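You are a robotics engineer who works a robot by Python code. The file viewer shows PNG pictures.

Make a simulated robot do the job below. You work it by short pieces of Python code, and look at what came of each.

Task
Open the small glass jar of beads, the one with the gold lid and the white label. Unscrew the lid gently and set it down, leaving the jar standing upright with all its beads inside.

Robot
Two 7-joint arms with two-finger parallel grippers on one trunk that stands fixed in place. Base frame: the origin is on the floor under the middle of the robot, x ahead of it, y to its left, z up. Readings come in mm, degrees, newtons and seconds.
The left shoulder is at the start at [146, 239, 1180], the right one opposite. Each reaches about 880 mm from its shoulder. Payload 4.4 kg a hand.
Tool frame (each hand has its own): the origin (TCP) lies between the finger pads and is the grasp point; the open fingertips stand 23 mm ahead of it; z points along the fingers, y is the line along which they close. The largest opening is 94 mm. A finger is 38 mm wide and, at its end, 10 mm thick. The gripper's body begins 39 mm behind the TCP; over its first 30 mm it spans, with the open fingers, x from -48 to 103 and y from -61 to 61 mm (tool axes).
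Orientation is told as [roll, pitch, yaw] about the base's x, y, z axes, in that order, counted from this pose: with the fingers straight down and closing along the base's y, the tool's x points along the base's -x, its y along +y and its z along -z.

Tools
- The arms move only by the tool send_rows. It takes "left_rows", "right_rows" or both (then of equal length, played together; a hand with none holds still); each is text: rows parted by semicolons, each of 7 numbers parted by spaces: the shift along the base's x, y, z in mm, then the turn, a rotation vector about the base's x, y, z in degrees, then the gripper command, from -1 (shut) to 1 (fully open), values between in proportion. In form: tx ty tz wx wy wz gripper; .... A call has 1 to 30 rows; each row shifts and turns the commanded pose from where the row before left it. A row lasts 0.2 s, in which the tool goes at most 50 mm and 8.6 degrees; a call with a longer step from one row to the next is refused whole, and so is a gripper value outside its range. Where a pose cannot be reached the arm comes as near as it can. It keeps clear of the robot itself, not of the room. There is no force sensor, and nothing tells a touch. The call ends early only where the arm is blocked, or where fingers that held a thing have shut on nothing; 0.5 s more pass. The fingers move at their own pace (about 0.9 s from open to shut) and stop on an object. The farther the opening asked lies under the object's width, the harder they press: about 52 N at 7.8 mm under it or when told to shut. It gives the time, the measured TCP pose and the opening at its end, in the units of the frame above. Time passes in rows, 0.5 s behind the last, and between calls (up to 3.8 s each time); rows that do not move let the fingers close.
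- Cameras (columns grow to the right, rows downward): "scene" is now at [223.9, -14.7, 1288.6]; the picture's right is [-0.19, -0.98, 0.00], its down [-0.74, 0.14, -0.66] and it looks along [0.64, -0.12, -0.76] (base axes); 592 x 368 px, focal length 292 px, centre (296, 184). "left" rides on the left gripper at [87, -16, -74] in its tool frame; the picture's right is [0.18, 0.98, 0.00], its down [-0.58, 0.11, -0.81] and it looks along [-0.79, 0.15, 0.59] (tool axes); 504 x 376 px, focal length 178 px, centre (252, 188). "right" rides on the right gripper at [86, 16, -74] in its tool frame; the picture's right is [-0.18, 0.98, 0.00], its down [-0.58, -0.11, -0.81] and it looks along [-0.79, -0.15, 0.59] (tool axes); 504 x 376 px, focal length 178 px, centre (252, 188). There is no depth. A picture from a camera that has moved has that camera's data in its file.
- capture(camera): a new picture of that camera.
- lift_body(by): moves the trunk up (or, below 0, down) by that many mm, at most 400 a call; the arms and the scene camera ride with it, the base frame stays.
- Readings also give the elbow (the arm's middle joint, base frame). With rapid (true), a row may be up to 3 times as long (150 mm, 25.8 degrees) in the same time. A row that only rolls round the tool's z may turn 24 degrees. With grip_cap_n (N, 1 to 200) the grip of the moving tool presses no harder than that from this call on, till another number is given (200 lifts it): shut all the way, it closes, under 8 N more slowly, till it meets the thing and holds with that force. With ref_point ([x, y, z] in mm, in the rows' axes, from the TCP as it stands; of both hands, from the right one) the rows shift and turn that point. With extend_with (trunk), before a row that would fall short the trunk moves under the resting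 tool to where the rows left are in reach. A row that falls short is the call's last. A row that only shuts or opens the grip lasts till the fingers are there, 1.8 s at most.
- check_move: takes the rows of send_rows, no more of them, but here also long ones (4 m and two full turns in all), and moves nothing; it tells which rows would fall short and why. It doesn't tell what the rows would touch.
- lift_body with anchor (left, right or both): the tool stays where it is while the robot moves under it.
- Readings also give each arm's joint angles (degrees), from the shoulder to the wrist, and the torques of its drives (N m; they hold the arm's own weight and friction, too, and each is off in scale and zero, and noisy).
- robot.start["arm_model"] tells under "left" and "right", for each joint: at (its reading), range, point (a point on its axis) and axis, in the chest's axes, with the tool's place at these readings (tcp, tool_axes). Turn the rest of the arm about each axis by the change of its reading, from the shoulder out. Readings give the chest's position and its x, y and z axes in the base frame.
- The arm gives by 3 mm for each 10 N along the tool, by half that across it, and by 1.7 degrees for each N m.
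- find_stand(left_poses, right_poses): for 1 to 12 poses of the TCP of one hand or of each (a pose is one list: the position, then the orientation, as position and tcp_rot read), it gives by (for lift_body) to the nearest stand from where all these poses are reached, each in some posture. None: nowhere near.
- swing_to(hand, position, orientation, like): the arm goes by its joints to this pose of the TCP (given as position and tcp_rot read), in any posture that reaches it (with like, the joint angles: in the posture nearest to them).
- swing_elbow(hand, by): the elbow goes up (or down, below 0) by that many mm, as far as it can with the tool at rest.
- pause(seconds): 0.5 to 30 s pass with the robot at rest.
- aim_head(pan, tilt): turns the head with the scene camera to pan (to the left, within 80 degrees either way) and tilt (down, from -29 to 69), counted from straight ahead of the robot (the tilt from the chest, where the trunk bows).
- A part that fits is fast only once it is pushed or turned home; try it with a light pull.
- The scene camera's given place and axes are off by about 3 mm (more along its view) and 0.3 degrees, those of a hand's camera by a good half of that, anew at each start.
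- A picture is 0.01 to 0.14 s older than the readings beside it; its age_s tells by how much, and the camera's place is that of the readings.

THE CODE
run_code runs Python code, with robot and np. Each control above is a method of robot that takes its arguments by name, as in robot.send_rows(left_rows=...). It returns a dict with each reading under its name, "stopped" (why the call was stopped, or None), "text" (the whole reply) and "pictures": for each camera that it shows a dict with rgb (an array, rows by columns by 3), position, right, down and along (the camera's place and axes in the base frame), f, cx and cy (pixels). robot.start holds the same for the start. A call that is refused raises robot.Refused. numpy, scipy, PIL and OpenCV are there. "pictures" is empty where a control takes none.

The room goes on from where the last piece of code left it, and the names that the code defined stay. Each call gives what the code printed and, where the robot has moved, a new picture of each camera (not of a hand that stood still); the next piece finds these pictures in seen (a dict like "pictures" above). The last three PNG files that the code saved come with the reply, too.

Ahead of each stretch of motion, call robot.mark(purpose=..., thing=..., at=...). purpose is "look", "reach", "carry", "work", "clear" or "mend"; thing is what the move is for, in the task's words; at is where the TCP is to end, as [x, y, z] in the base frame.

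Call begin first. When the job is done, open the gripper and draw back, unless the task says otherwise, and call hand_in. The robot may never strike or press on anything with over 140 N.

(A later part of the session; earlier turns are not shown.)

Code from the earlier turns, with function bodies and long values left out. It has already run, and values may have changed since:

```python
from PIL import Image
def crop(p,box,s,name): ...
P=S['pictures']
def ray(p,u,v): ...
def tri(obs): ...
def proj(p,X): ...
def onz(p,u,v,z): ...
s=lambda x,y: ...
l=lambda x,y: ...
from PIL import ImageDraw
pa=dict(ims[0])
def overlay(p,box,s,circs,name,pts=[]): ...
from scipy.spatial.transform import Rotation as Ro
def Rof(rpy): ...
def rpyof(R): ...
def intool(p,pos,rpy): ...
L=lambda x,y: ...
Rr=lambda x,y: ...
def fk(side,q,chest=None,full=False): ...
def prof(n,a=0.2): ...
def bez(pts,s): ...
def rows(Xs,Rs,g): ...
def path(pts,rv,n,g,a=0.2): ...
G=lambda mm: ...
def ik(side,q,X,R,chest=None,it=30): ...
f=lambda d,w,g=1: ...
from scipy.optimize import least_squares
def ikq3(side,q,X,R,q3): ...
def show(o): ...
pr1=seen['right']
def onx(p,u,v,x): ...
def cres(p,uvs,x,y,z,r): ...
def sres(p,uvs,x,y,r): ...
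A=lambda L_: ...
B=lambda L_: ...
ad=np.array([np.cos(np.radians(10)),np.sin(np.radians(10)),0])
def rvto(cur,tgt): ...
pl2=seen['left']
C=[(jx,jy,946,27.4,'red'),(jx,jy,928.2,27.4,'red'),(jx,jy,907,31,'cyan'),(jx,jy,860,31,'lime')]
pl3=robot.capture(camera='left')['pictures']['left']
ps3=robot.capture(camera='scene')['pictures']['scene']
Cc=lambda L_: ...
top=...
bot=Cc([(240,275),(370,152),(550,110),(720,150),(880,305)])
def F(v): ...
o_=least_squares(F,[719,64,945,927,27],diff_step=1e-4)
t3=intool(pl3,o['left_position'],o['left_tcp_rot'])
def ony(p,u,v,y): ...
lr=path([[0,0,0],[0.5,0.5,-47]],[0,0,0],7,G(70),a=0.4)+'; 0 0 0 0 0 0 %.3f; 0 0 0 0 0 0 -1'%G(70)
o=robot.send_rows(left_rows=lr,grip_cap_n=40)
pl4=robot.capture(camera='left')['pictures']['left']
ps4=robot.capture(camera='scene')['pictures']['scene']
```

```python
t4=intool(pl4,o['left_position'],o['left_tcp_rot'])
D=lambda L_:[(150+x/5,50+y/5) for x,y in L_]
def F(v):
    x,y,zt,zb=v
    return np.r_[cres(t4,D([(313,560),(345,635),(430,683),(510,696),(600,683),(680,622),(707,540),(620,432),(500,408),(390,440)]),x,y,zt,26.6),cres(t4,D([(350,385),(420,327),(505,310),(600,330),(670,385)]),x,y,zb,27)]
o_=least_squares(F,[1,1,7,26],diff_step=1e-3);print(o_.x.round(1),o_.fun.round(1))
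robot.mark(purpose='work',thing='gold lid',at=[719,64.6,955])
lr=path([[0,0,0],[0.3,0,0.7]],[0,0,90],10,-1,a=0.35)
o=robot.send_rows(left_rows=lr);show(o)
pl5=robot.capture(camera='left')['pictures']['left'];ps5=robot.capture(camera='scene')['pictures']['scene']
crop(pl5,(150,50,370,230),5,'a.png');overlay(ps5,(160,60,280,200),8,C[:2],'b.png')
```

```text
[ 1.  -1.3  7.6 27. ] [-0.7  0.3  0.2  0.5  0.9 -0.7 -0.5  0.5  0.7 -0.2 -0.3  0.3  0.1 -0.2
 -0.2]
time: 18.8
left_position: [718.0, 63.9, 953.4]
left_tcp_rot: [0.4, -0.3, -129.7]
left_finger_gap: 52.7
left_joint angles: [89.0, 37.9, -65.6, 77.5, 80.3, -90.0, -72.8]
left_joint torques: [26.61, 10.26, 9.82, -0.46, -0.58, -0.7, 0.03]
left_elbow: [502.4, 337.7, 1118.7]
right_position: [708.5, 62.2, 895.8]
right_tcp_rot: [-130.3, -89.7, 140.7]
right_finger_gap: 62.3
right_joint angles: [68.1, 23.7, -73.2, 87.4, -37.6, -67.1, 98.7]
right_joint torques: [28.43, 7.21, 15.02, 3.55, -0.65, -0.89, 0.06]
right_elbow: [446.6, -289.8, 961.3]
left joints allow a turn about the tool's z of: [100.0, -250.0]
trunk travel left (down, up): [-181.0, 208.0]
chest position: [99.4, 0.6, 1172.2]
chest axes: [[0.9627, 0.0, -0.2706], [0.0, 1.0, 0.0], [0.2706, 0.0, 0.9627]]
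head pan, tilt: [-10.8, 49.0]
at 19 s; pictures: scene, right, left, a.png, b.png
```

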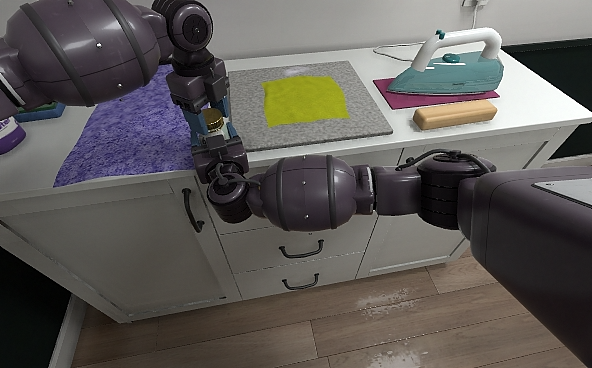

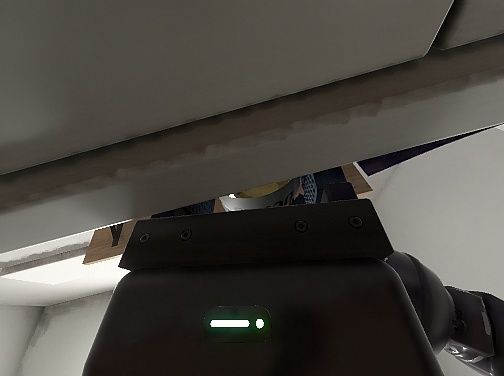

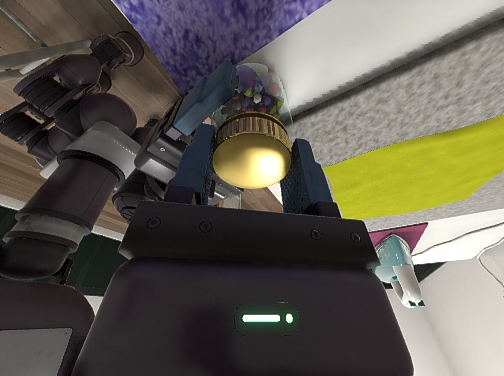

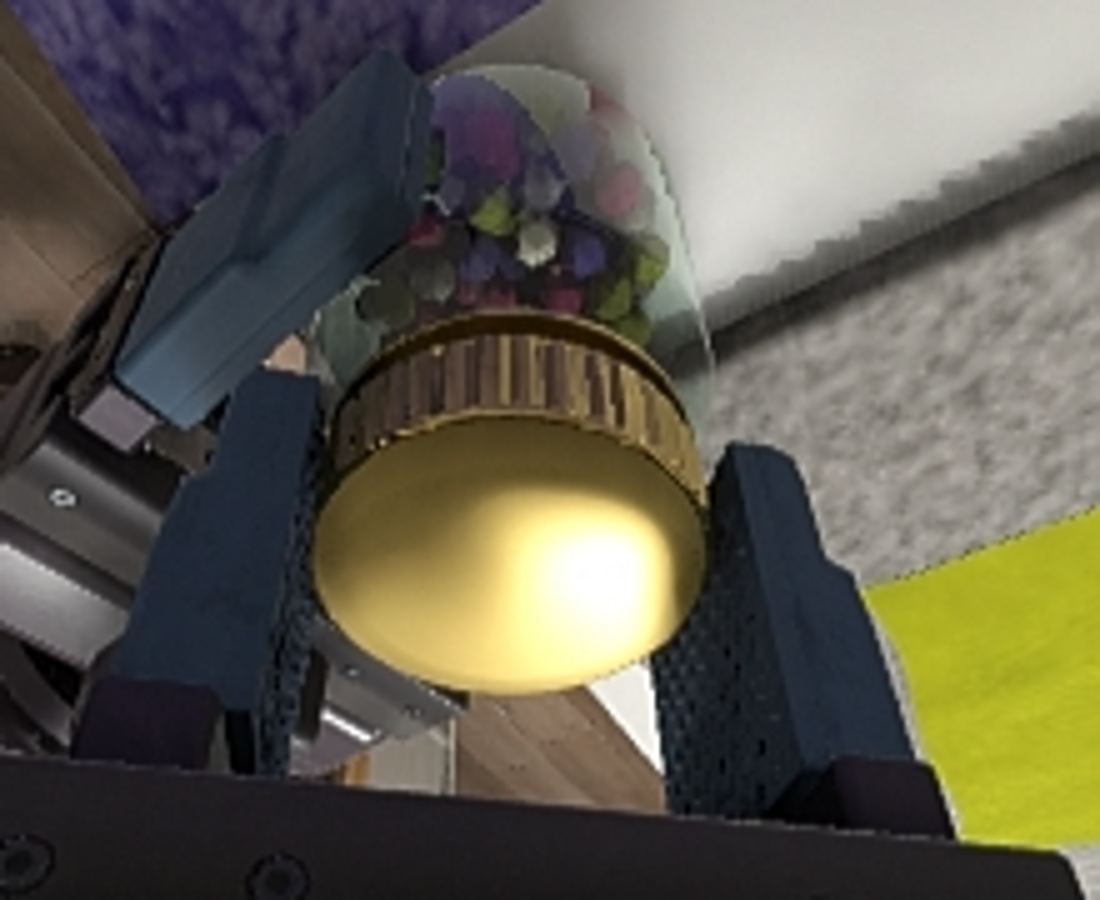

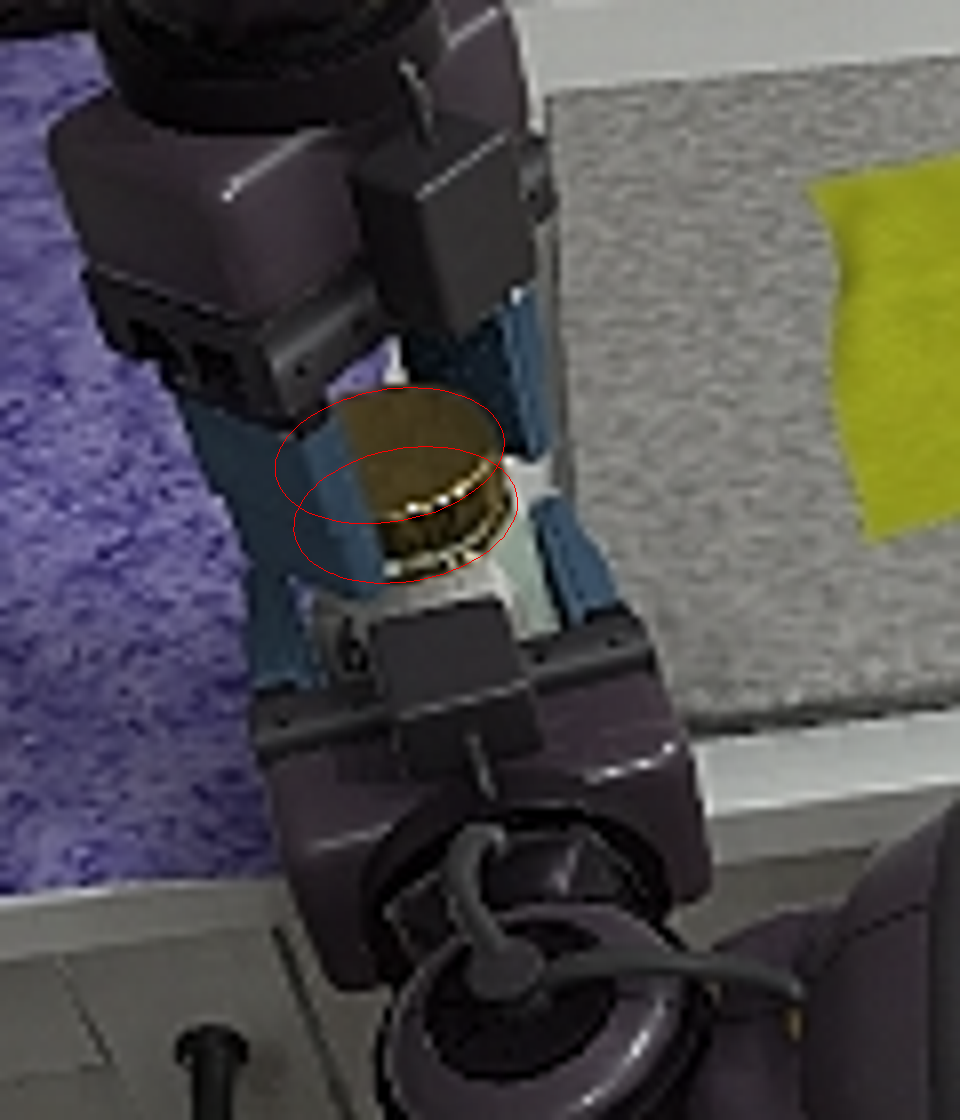

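```python
robot.mark(purpose='work',thing='gold lid',at=[718,65,957])
n=22;s_=prof(n,0.2)
Xs=[np.array([1.0*min(1,k*4),-1.6*min(1,k*4),2.2*k]) for k in s_]
lr=rows(Xs,[Ro.from_rotvec([0,0,235*k],degrees=True).as_matrix() for k in s_],-1)
o=robot.send_rows(left_rows=lr,ref_point=[0.2,1.6,0]);show(o)
pl6=robot.capture(camera='left')['pictures']['left'];ps6=robot.capture(camera='scene')['pictures']['scene']
crop(pl6,(150,50,370,230),5,'a.png');overlay(ps6,(160,60,280,200),8,C[:2],'b.png')
```

```text
time: 23.4
left_position: [718.6, 66.9, 957.9]
left_tcp_rot: [0.1, 0.1, 105.2]
left_finger_gap: 52.7
left_joint angles: [80.5, 32.4, -49.1, 77.1, 67.2, -101.1, 158.7]
left_joint torques: [26.31, 6.71, 9.19, 1.87, -0.28, -0.18, -0.07]
left_elbow: [494.5, 322.8, 1062.2]
right_position: [708.8, 60.5, 897.0]
right_tcp_rot: [169.2, -89.9, -159.2]
right_finger_gap: 62.3
right_joint angles: [67.9, 23.8, -73.0, 87.5, -37.5, -67.2, 98.9]
right_joint torques: [29.58, 5.44, 15.61, 4.17, -0.83, -0.33, -0.07]
right_elbow: [447.0, -294.1, 962.5]
left joints allow a turn about the tool's z of: [330.0, -20.0]
trunk travel left (down, up): [-181.0, 208.0]
chest position: [100.6, -2.4, 1173.2]
chest axes: [[0.9628, 0.0, -0.2702], [0.0, 1.0, 0.0], [0.2702, 0.0, 0.9628]]
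head pan, tilt: [-10.8, 49.0]
at 23 s; pictures: scene, right, left, a.png, b.png
```

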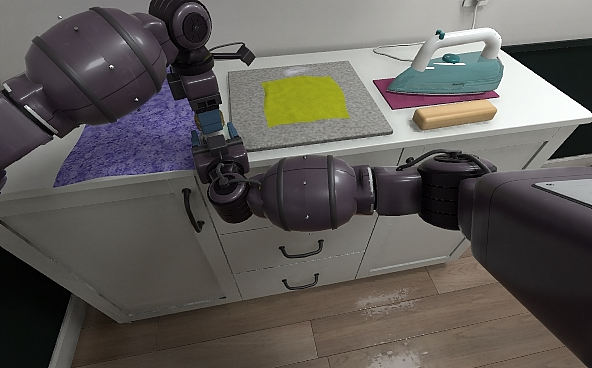

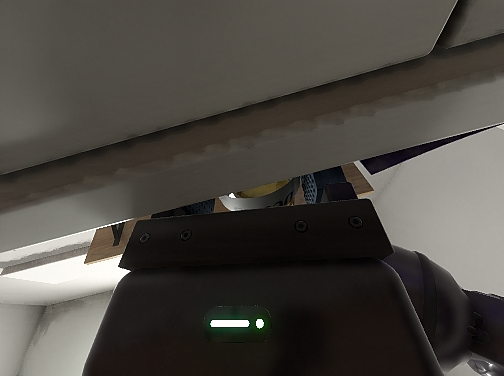

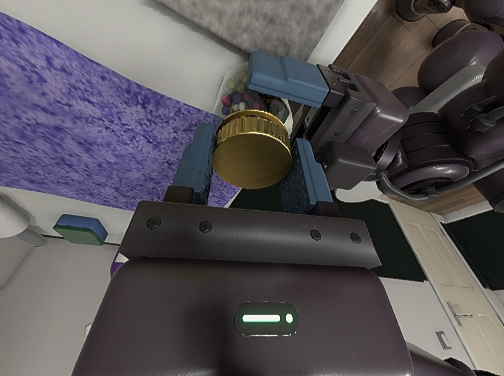

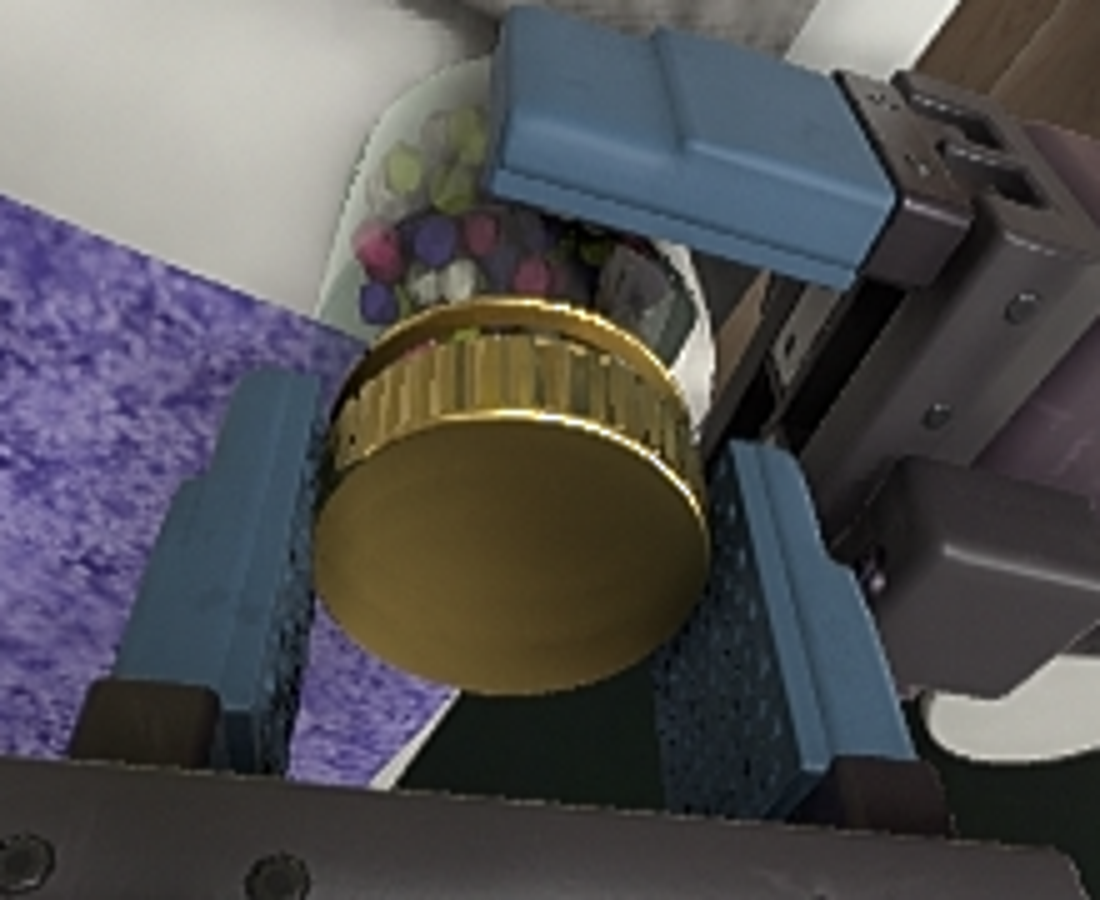

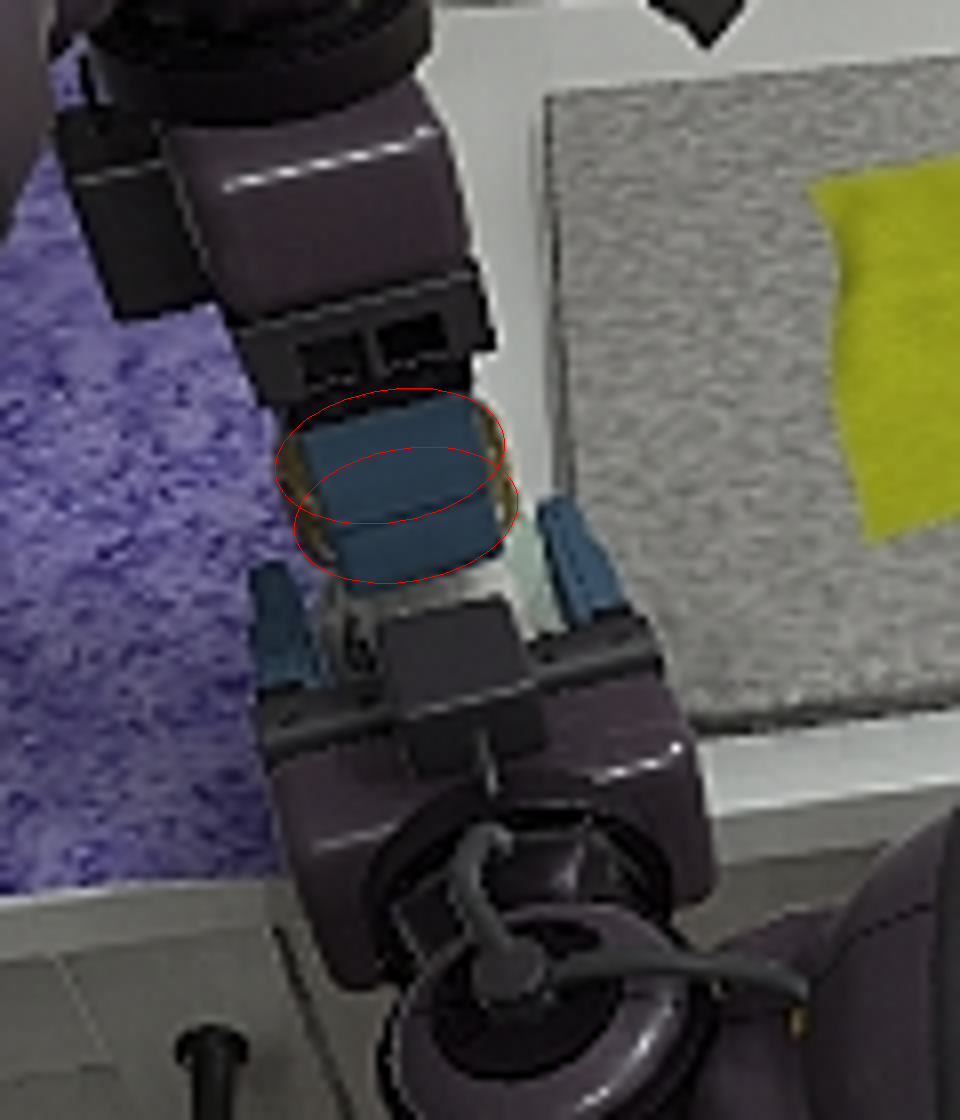

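```python
robot.mark(purpose='work',thing='gold lid',at=[718.6,66.9,963])
o=robot.send_rows(left_rows=path([[0,0,0],[0,0,5]],[0,0,6],3,-1,a=0.4));show(o)
pl7=robot.capture(camera='left')['pictures']['left'];ps7=robot.capture(camera='scene')['pictures']['scene']
crop(pl7,(150,50,370,230),5,'a.png');overlay(ps7,(160,60,280,200),8,C[:2],'b.png')
```

```text
time: 24.2
left_position: [718.8, 65.8, 960.4]
left_tcp_rot: [0.1, 0.1, 110.9]
left_finger_gap: 52.7
left_joint angles: [80.4, 32.3, -48.2, 77.2, 66.8, -102.0, 164.4]
left_joint torques: [28.09, 6.76, 10.28, 2.86, -0.3, 0.04, -0.06]
left_elbow: [494.5, 322.8, 1062.2]
right_position: [709.2, 61.3, 895.1]
right_tcp_rot: [166.4, -89.9, -156.3]
right_finger_gap: 62.3
right_joint angles: [68.0, 23.8, -73.0, 87.4, -37.5, -67.2, 98.8]
right_joint torques: [29.53, 4.53, 15.18, 4.39, -1.03, -0.2, -0.04]
right_elbow: [447.0, -294.1, 962.5]
left joints allow a turn about the tool's z of: [340.0, -10.0]
trunk travel left (down, up): [-181.0, 208.0]
chest position: [100.9, -2.4, 1173.1]
chest axes: [[0.9627, 0.0, -0.2707], [0.0, 1.0, 0.0], [0.2707, 0.0, 0.9627]]
head pan, tilt: [-10.8, 49.0]
at 24 s; pictures: scene, left, a.png, b.png
```

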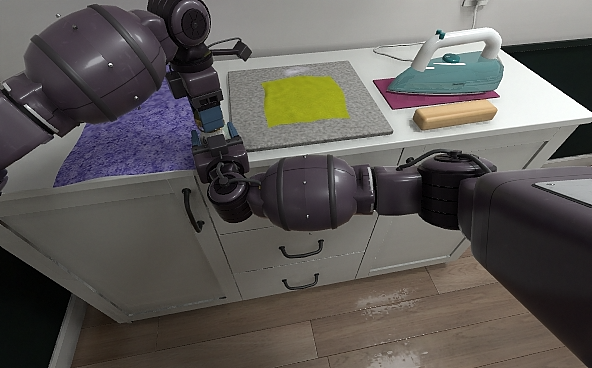

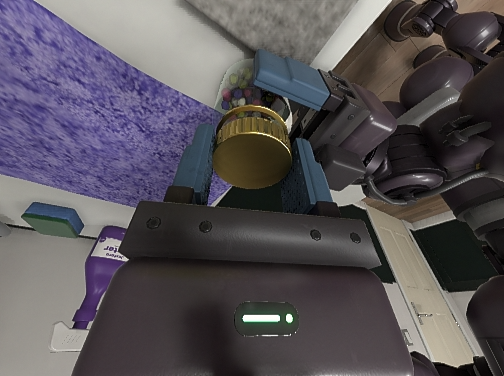

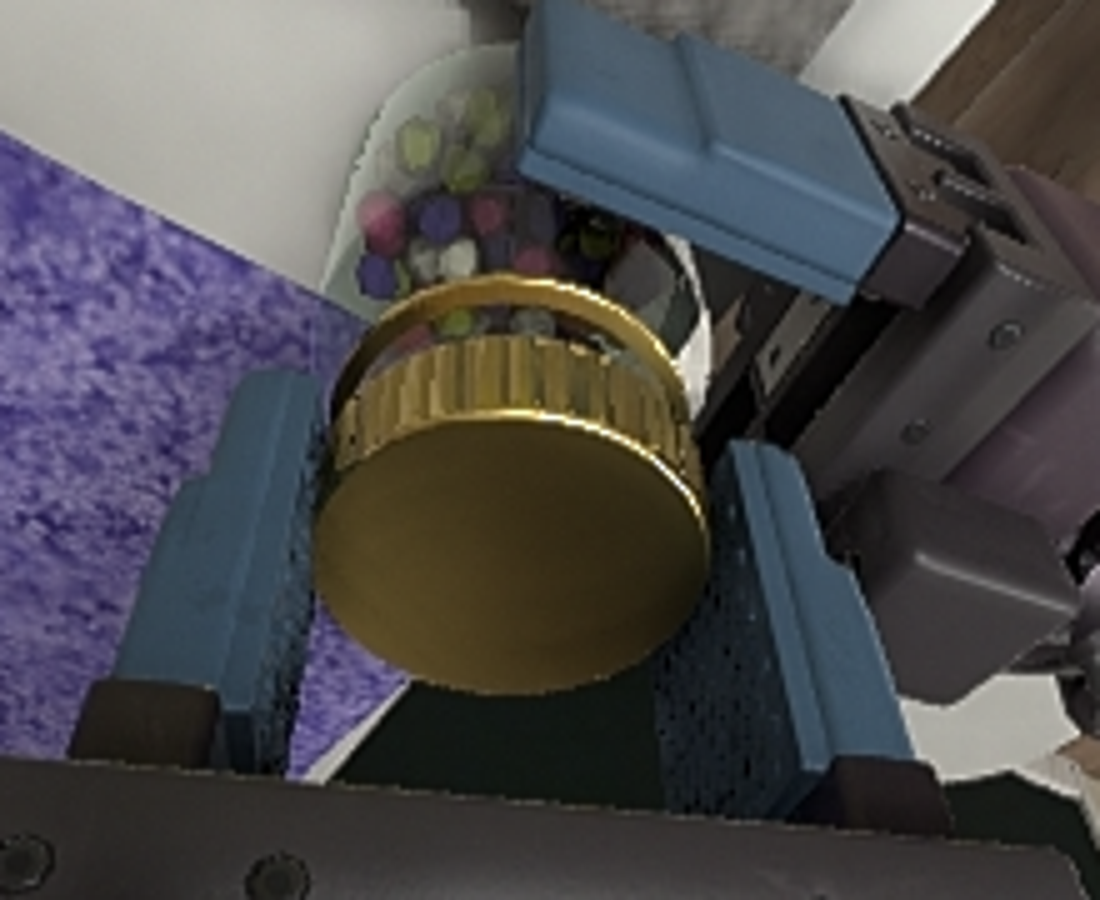

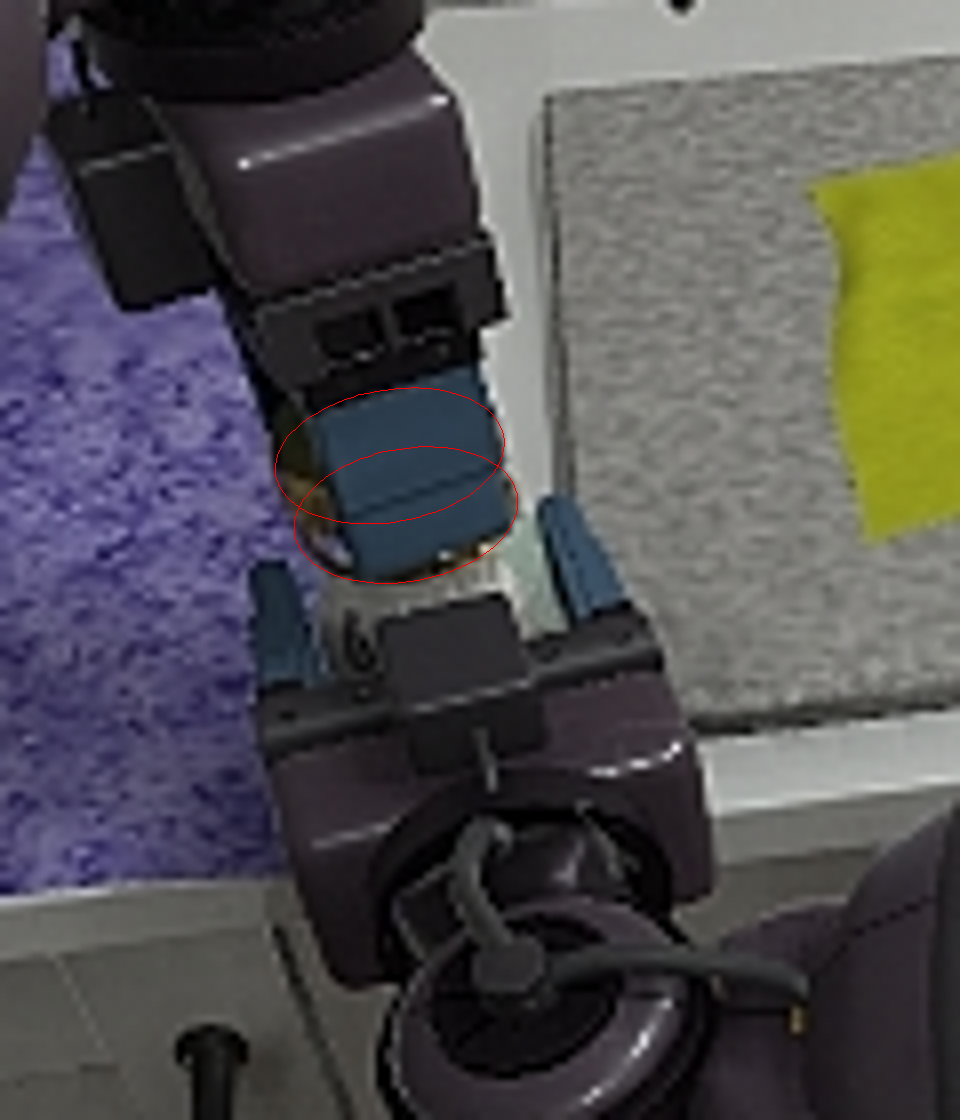

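```python
import cv2
def topview(p,x0,x1,y0,y1,z,s,name):
    xs=np.arange(x1,x0,-1/s);ys=np.arange(y1,y0,-1/s);X,Y=np.meshgrid(xs,ys,indexing='ij')
    W=np.stack([X,Y,0*X+z],-1).reshape(-1,3);uv=proj(p,W)-.5;uv[(W-p['position'])@p['along']<1]=-10;uv=uv.reshape(*X.shape,2).astype('float32')
    im=Image.fromarray(cv2.remap(np.asarray(p['rgb']).astype('uint8'),uv[...,0],uv[...,1],cv2.INTER_CUBIC));d=ImageDraw.Draw(im)
    for x in range(-(-x0//50)*50,x1,50):d.line([(0,(x1-x)*s),(im.width,(x1-x)*s)],fill='red');d.text((2,(x1-x)*s),str(x),fill='red')
    for y in range(-(-y0//50)*50,y1,50):d.line([((y1-y)*s,0),((y1-y)*s,im.height)],fill='red');d.text(((y1-y)*s+2,2),str(y),fill='red')
    im.save(name)
topview(pa,640,1140,-100,660,859,2,'a.png');topview(pl5,660,1060,-60,200,859,3,'b.png');topview(P['left'],640,1140,250,700,859,2,'c.png')
print('nozzle',tri([(pl7,51,348),(pr1,502,111)]),'neck',tri([(pl7,82,326),(pr1,486,85)]),'back',tri([(pl7,51,348),(pr1,456,96)]))
print(tri([(pl7,112,234),(pa,2,143),(P['right'],492,153)]))
t7=intool(pl7,o['left_position'],o['left_tcp_rot'])
for t in (t3,t4,t7):
  def F(v):
    x,y,zt,zb=v
    return np.r_[cres(t,D([(313,560),(345,635),(430,683),(510,696),(600,683),(680,622),(709,540),(620,432),(500,408),(390,440)]),x,y,zt,26.6),cres(t,D([(362,388),(430,346),(505,333),(590,347),(665,398)]),x,y,zb,26.6)]
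  print(t['position'].round(1),least_squares(F,[1,1,7,26],diff_step=1e-3).x.round(1))
```

```text
nozzle (array([ 832.7,  586.2, 1095.7]), [27.6, 27.6]) neck (array([ 817.1,  503.7, 1042.9]), [3.3, 3.3]) back (array([ 842.8,  490.9, 1071.1]), [2.4, 2.4])
(array([840.6, 531.8, 862.5]), [3.2, 9.5, 9.9])
[ 85.9 -16.8 -74.4] [-0.4 -0.7  8.6 23.7]
[ 87.5 -17.5 -75.6] [ 1.2 -1.3  7.4 22.5]
[ 86.7 -17.1 -75.3] [ 0.4 -0.9  7.9 23. ]
at 24 s; pictures: a.png, b.png, c.png
```

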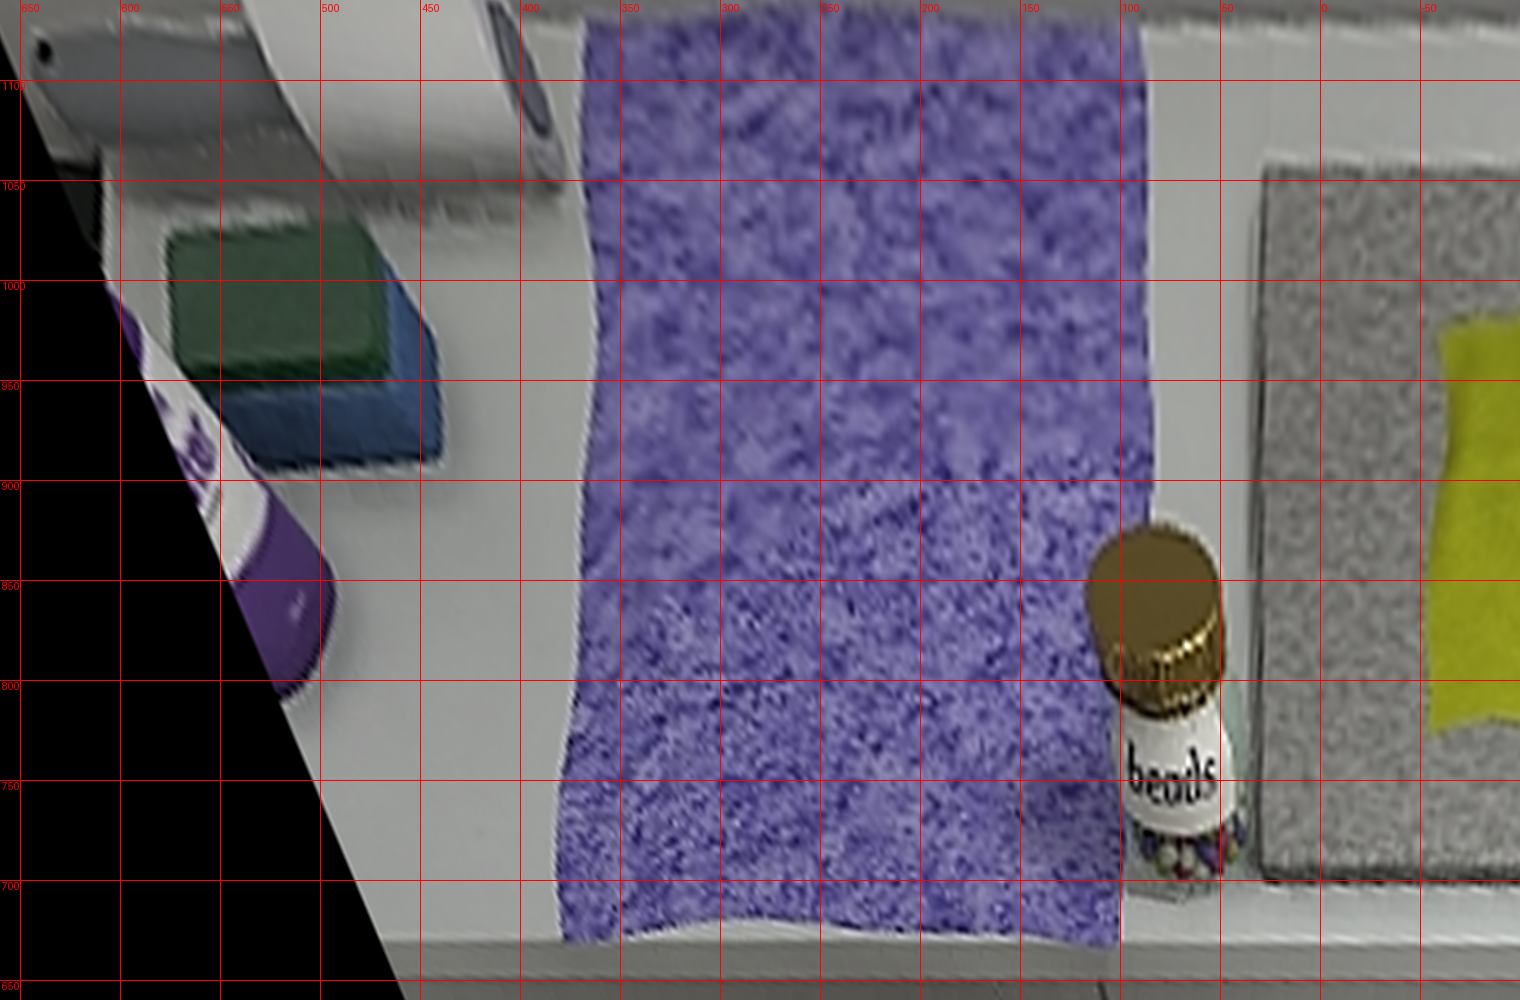

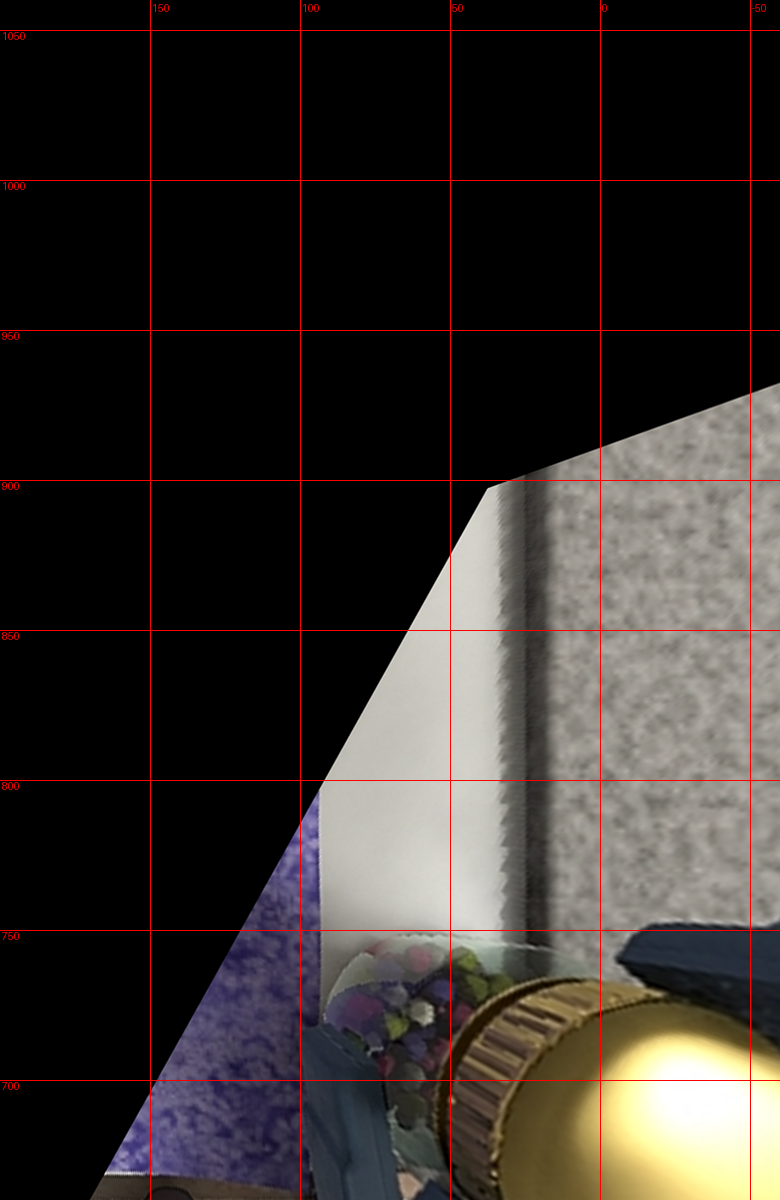

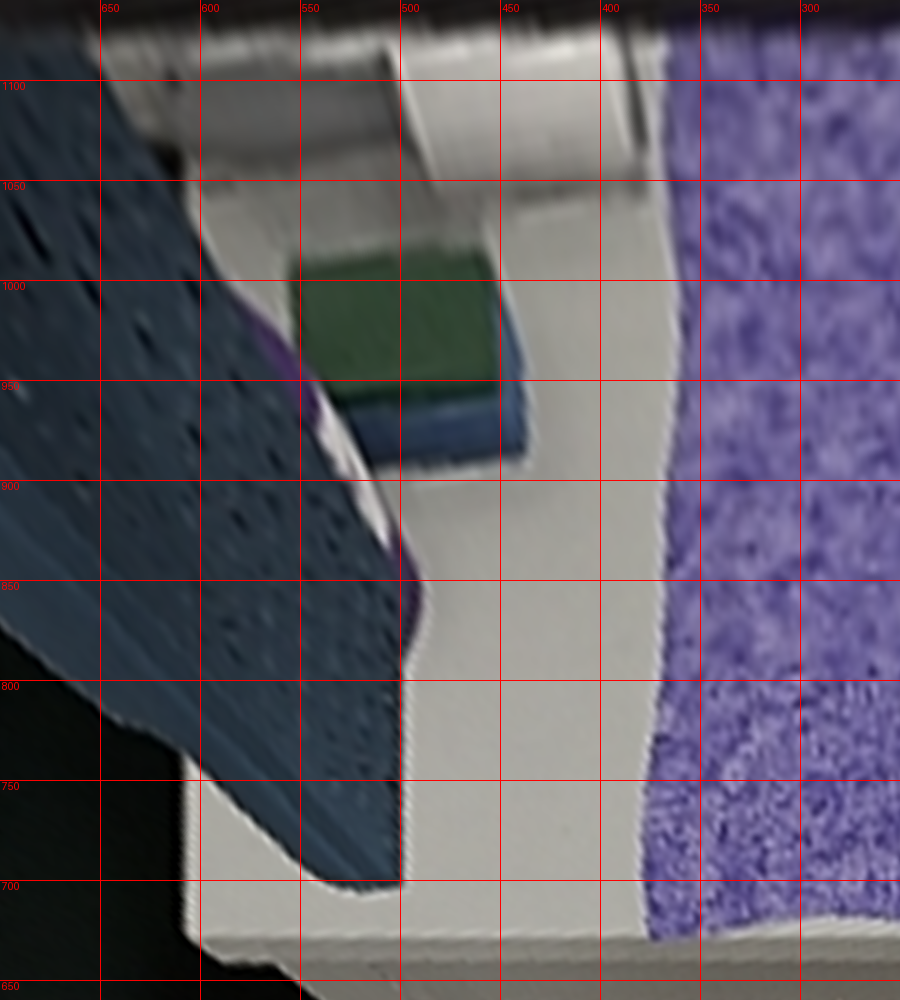

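```python
lp=np.array([718.7,66.0,961.5]);T=np.array([728,421,882.0])
a1=lp+[0,0,16];b1=T+[0,0,16]
pts=[lp+(a1-lp)*k for k in np.linspace(0,1,20)[:-1]]+[bez([a1,a1+[0,0,55],[724,250,1020],b1+[0,0,100],b1],k) for k in np.linspace(0,1,300)[:-1]]+[b1+(T-b1)*k for k in np.linspace(0,1,20)]
pts=np.array(pts);sl=np.r_[0,np.cumsum(np.linalg.norm(np.diff(pts,axis=0),axis=1))]
n=26;t=np.linspace(0,1,n+1);s_=0.88*(10*t**3-15*t**4+6*t**5)+0.12*t
Xs=[np.array([np.interp(k*sl[-1],sl,pts[:,i]) for i in range(3)]) for k in s_]
yw=np.clip((s_-0.08)/0.8,0,1)*-21
lr=rows(Xs,[Ro.from_rotvec([0,0,k],degrees=True).as_matrix() for k in yw],-1)
print(np.round(Xs[:10]))
c=robot.check_move(left_rows=lr)['text'];print(c)
if c.startswith('every row'):
    robot.mark(purpose='carry',thing='gold lid',at=T.tolist())
    o=robot.send_rows(left_rows=lr);show(o)
    pl8=robot.capture(camera='left')['pictures']['left'];ps8=robot.capture(camera='scene')['pictures']['scene']
    crop(pl8,(150,50,370,230),5,'a.png');crop(ps8,(0,80,280,220),5,'b.png')
```

```text
[[ 719.   66.  962.]
 [ 719.   66.  964.]
 [ 719.   66.  967.]
 [ 719.   66.  973.]
 [ 719.   66.  981.]
 [ 719.   71.  991.]
 [ 719.   83. 1000.]
 [ 720.  100. 1006.]
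 [ 720.  121. 1010.]
 [ 721.  145. 1012.]]
every row is in reach
time: 29.6
left_position: [729.3, 421.6, 882.8]
left_tcp_rot: [-0.2, 0.1, 90.2]
left_finger_gap: 52.7
left_joint angles: [63.0, 59.8, -42.3, 70.1, 72.4, -88.0, 108.7]
left_joint torques: [23.25, 14.07, 9.47, 1.43, -0.12, 0.06, -0.11]
left_elbow: [389.5, 500.1, 1063.3]
right_position: [709.1, 61.3, 895.1]
right_tcp_rot: [148.6, -89.9, -138.6]
right_finger_gap: 62.3
right_joint angles: [68.0, 23.8, -72.9, 87.6, -37.5, -67.2, 98.8]
right_joint torques: [29.04, 3.9, 14.74, 4.31, -0.96, -0.11, -0.08]
right_elbow: [448.2, -291.0, 958.4]
left joints allow a turn about the tool's z of: [280.0, -130.0]
trunk travel left (down, up): [-181.0, 208.0]
chest position: [100.8, -0.1, 1171.9]
chest axes: [[0.9623, 0.0, -0.2719], [0.0, 1.0, 0.0001], [0.2719, -0.0001, 0.9623]]
head pan, tilt: [-10.8, 49.0]
at 30 s; pictures: scene, right, left, a.png, b.png
```

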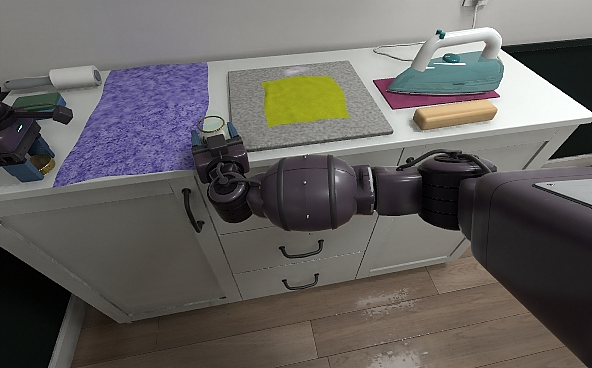

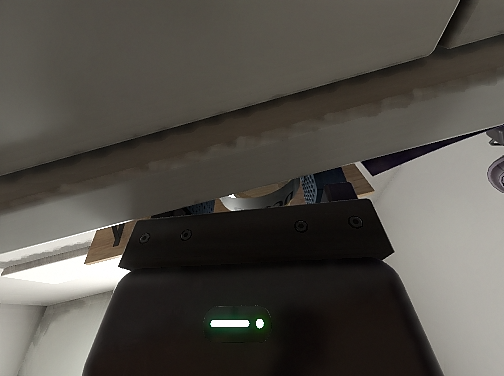

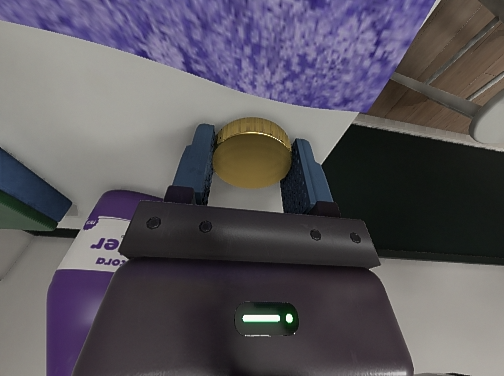

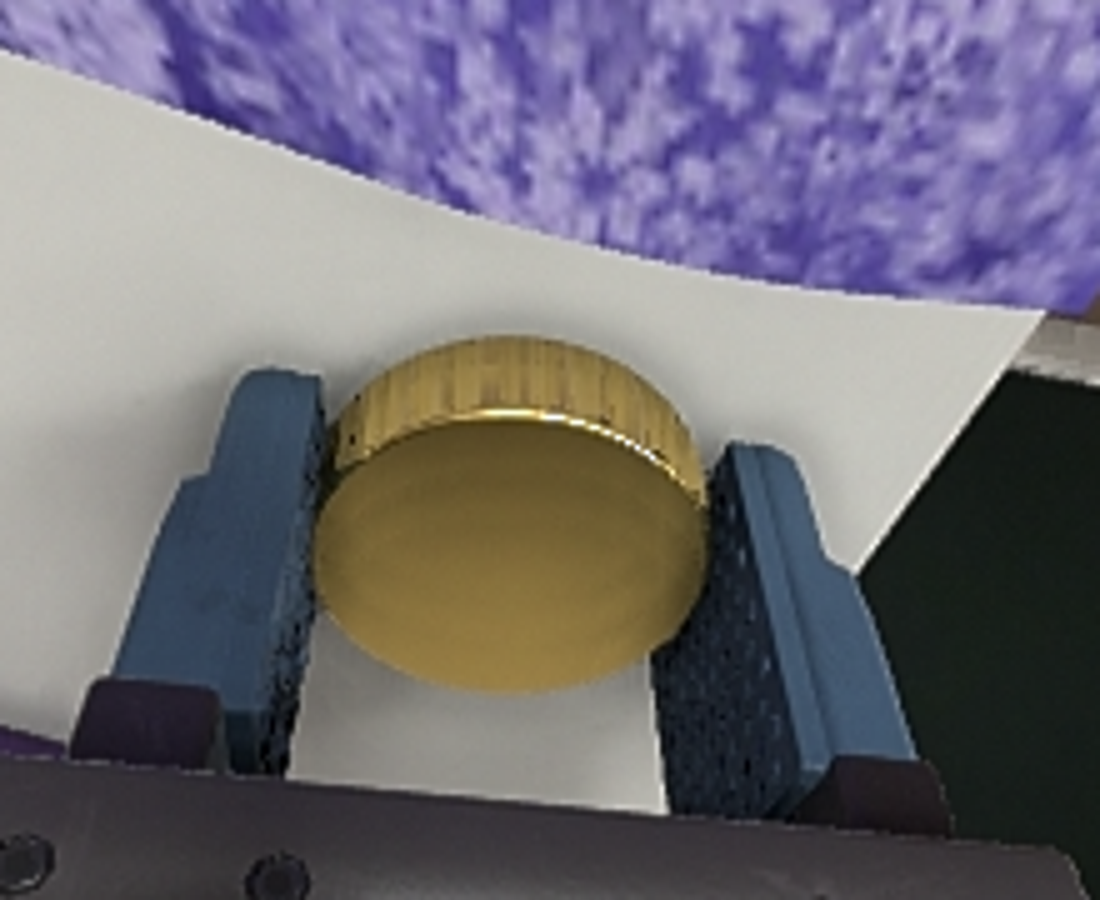

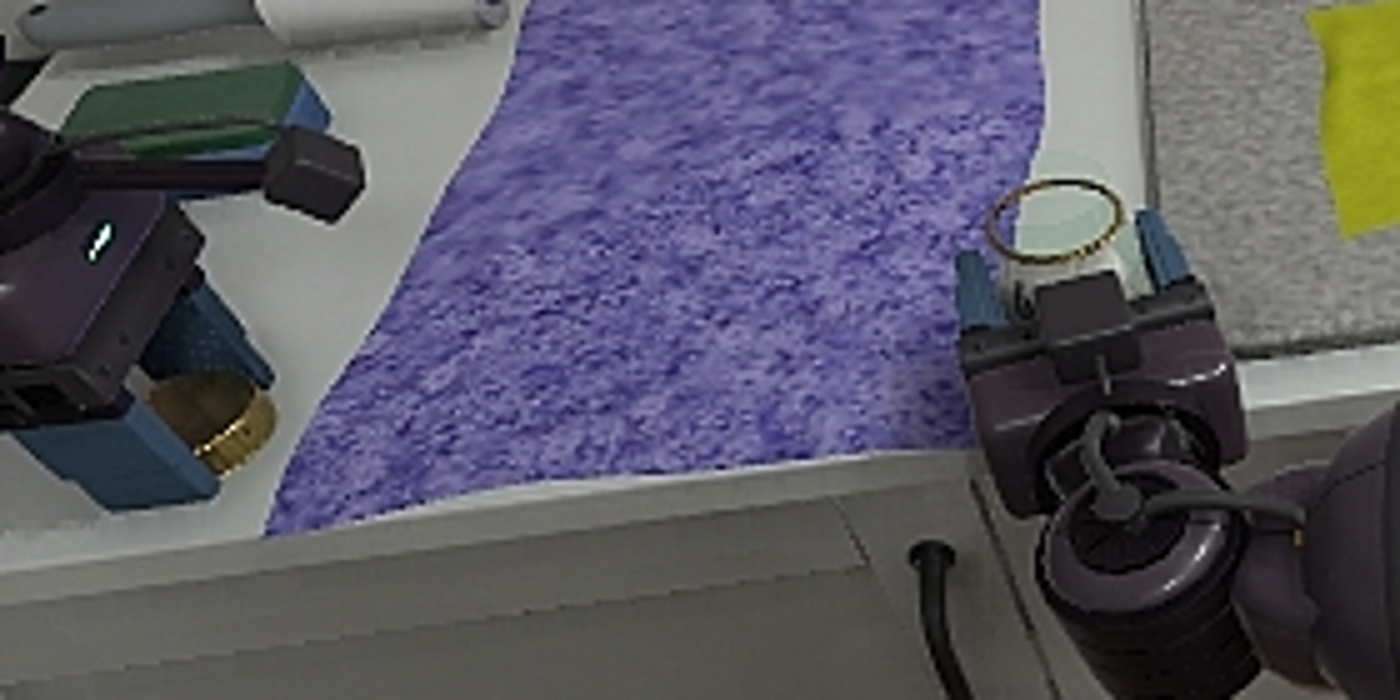

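```python
print(tri([(pl8,368,113.2),(ps8,264/5,80+537/5)]),tri([(pl8,368,113.2),(ps8,264/5,80+537/5),l(1331,215)]))
print(onx(pl8,150+1045/5,50+312/5,669),onx(pl8,150+860/5,50+572/5,669))
print(onx(pl2,190+1050/7,25+243/7,669),onx(pl2,190+60/7,25+865/7,669))
```

```text
(array([668. , 377. , 861.1]), [0.3, 0.3]) (array([667.9, 375.9, 861.2]), [1.3, 0.5, 1.8])
[669.  380.6 855.3] [669.  426.8 856.1]
[669.  -33.1 816.7] [669.  191.9 855. ]
at 30 s; pictures: none, as the robot has not moved
```

```python
z6='0 0 0 0 0 0 '
lr=z6+'%.3f; '%G(74)+path([[0,0,0],[0,0,60],[0,0,110],[-70,-20,130]],[0,0,0],11,G(74),a=0.4)
rr=z6+'%.3f; '%G(88)+path([[0,0,0],-60*ad,-125*ad+[0,0,8]],[0,0,0],11,G(88),a=0.4)
c=robot.check_move(left_rows=lr,right_rows=rr)['text'];print(c)
if c.startswith('every row'):
    robot.mark(purpose='clear',thing='gold lid and jar of beads',at=[658,401,1012])
    o=robot.send_rows(left_rows=lr,right_rows=rr);show(o)
    ps9=robot.capture(camera='scene')['pictures']['scene'];pr9=robot.capture(camera='right')['pictures']['right']
    crop(ps9,(0,60,280,220),5,'a.png');overlay(ps9,(180,95,250,175),12,C[1:],'b.png');crop(pr9,(200,40,310,150),8,'c.png')
```

```text
every row is in reach
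time: 32.7
left_position: [658.5, 399.7, 1013.2]
left_tcp_rot: [-0.2, 0.0, 90.2]
left_finger_gap: 73.4
left_joint angles: [61.9, 72.4, -34.5, 93.4, 81.6, -99.5, 121.3]
left_joint torques: [20.65, 14.52, 11.3, -0.08, -0.14, 0.08, -0.1]
left_elbow: [348.6, 551.2, 1121.1]
right_position: [586.4, 38.9, 905.3]
right_tcp_rot: [147.5, -89.9, -137.3]
right_finger_gap: 88.4
right_joint angles: [60.2, 28.4, -76.2, 109.9, -42.3, -81.6, 91.0]
right_joint torques: [23.42, 3.97, 13.24, 5.48, -1.03, -0.02, -0.04]
right_elbow: [414.7, -332.9, 931.8]
left joints allow a turn about the tool's z of: [290.0, -50.0]
right joints allow a turn about the tool's z of: [120.0, -250.0]
trunk travel left (down, up): [-181.0, 208.0]
chest position: [100.8, -0.1, 1171.9]
chest axes: [[0.9623, 0.0, -0.2721], [0.0, 1.0, 0.0001], [0.2721, -0.0001, 0.9623]]
head pan, tilt: [-10.8, 49.0]
at 33 s; pictures: scene, right, left, a.png, b.png, c.png
```

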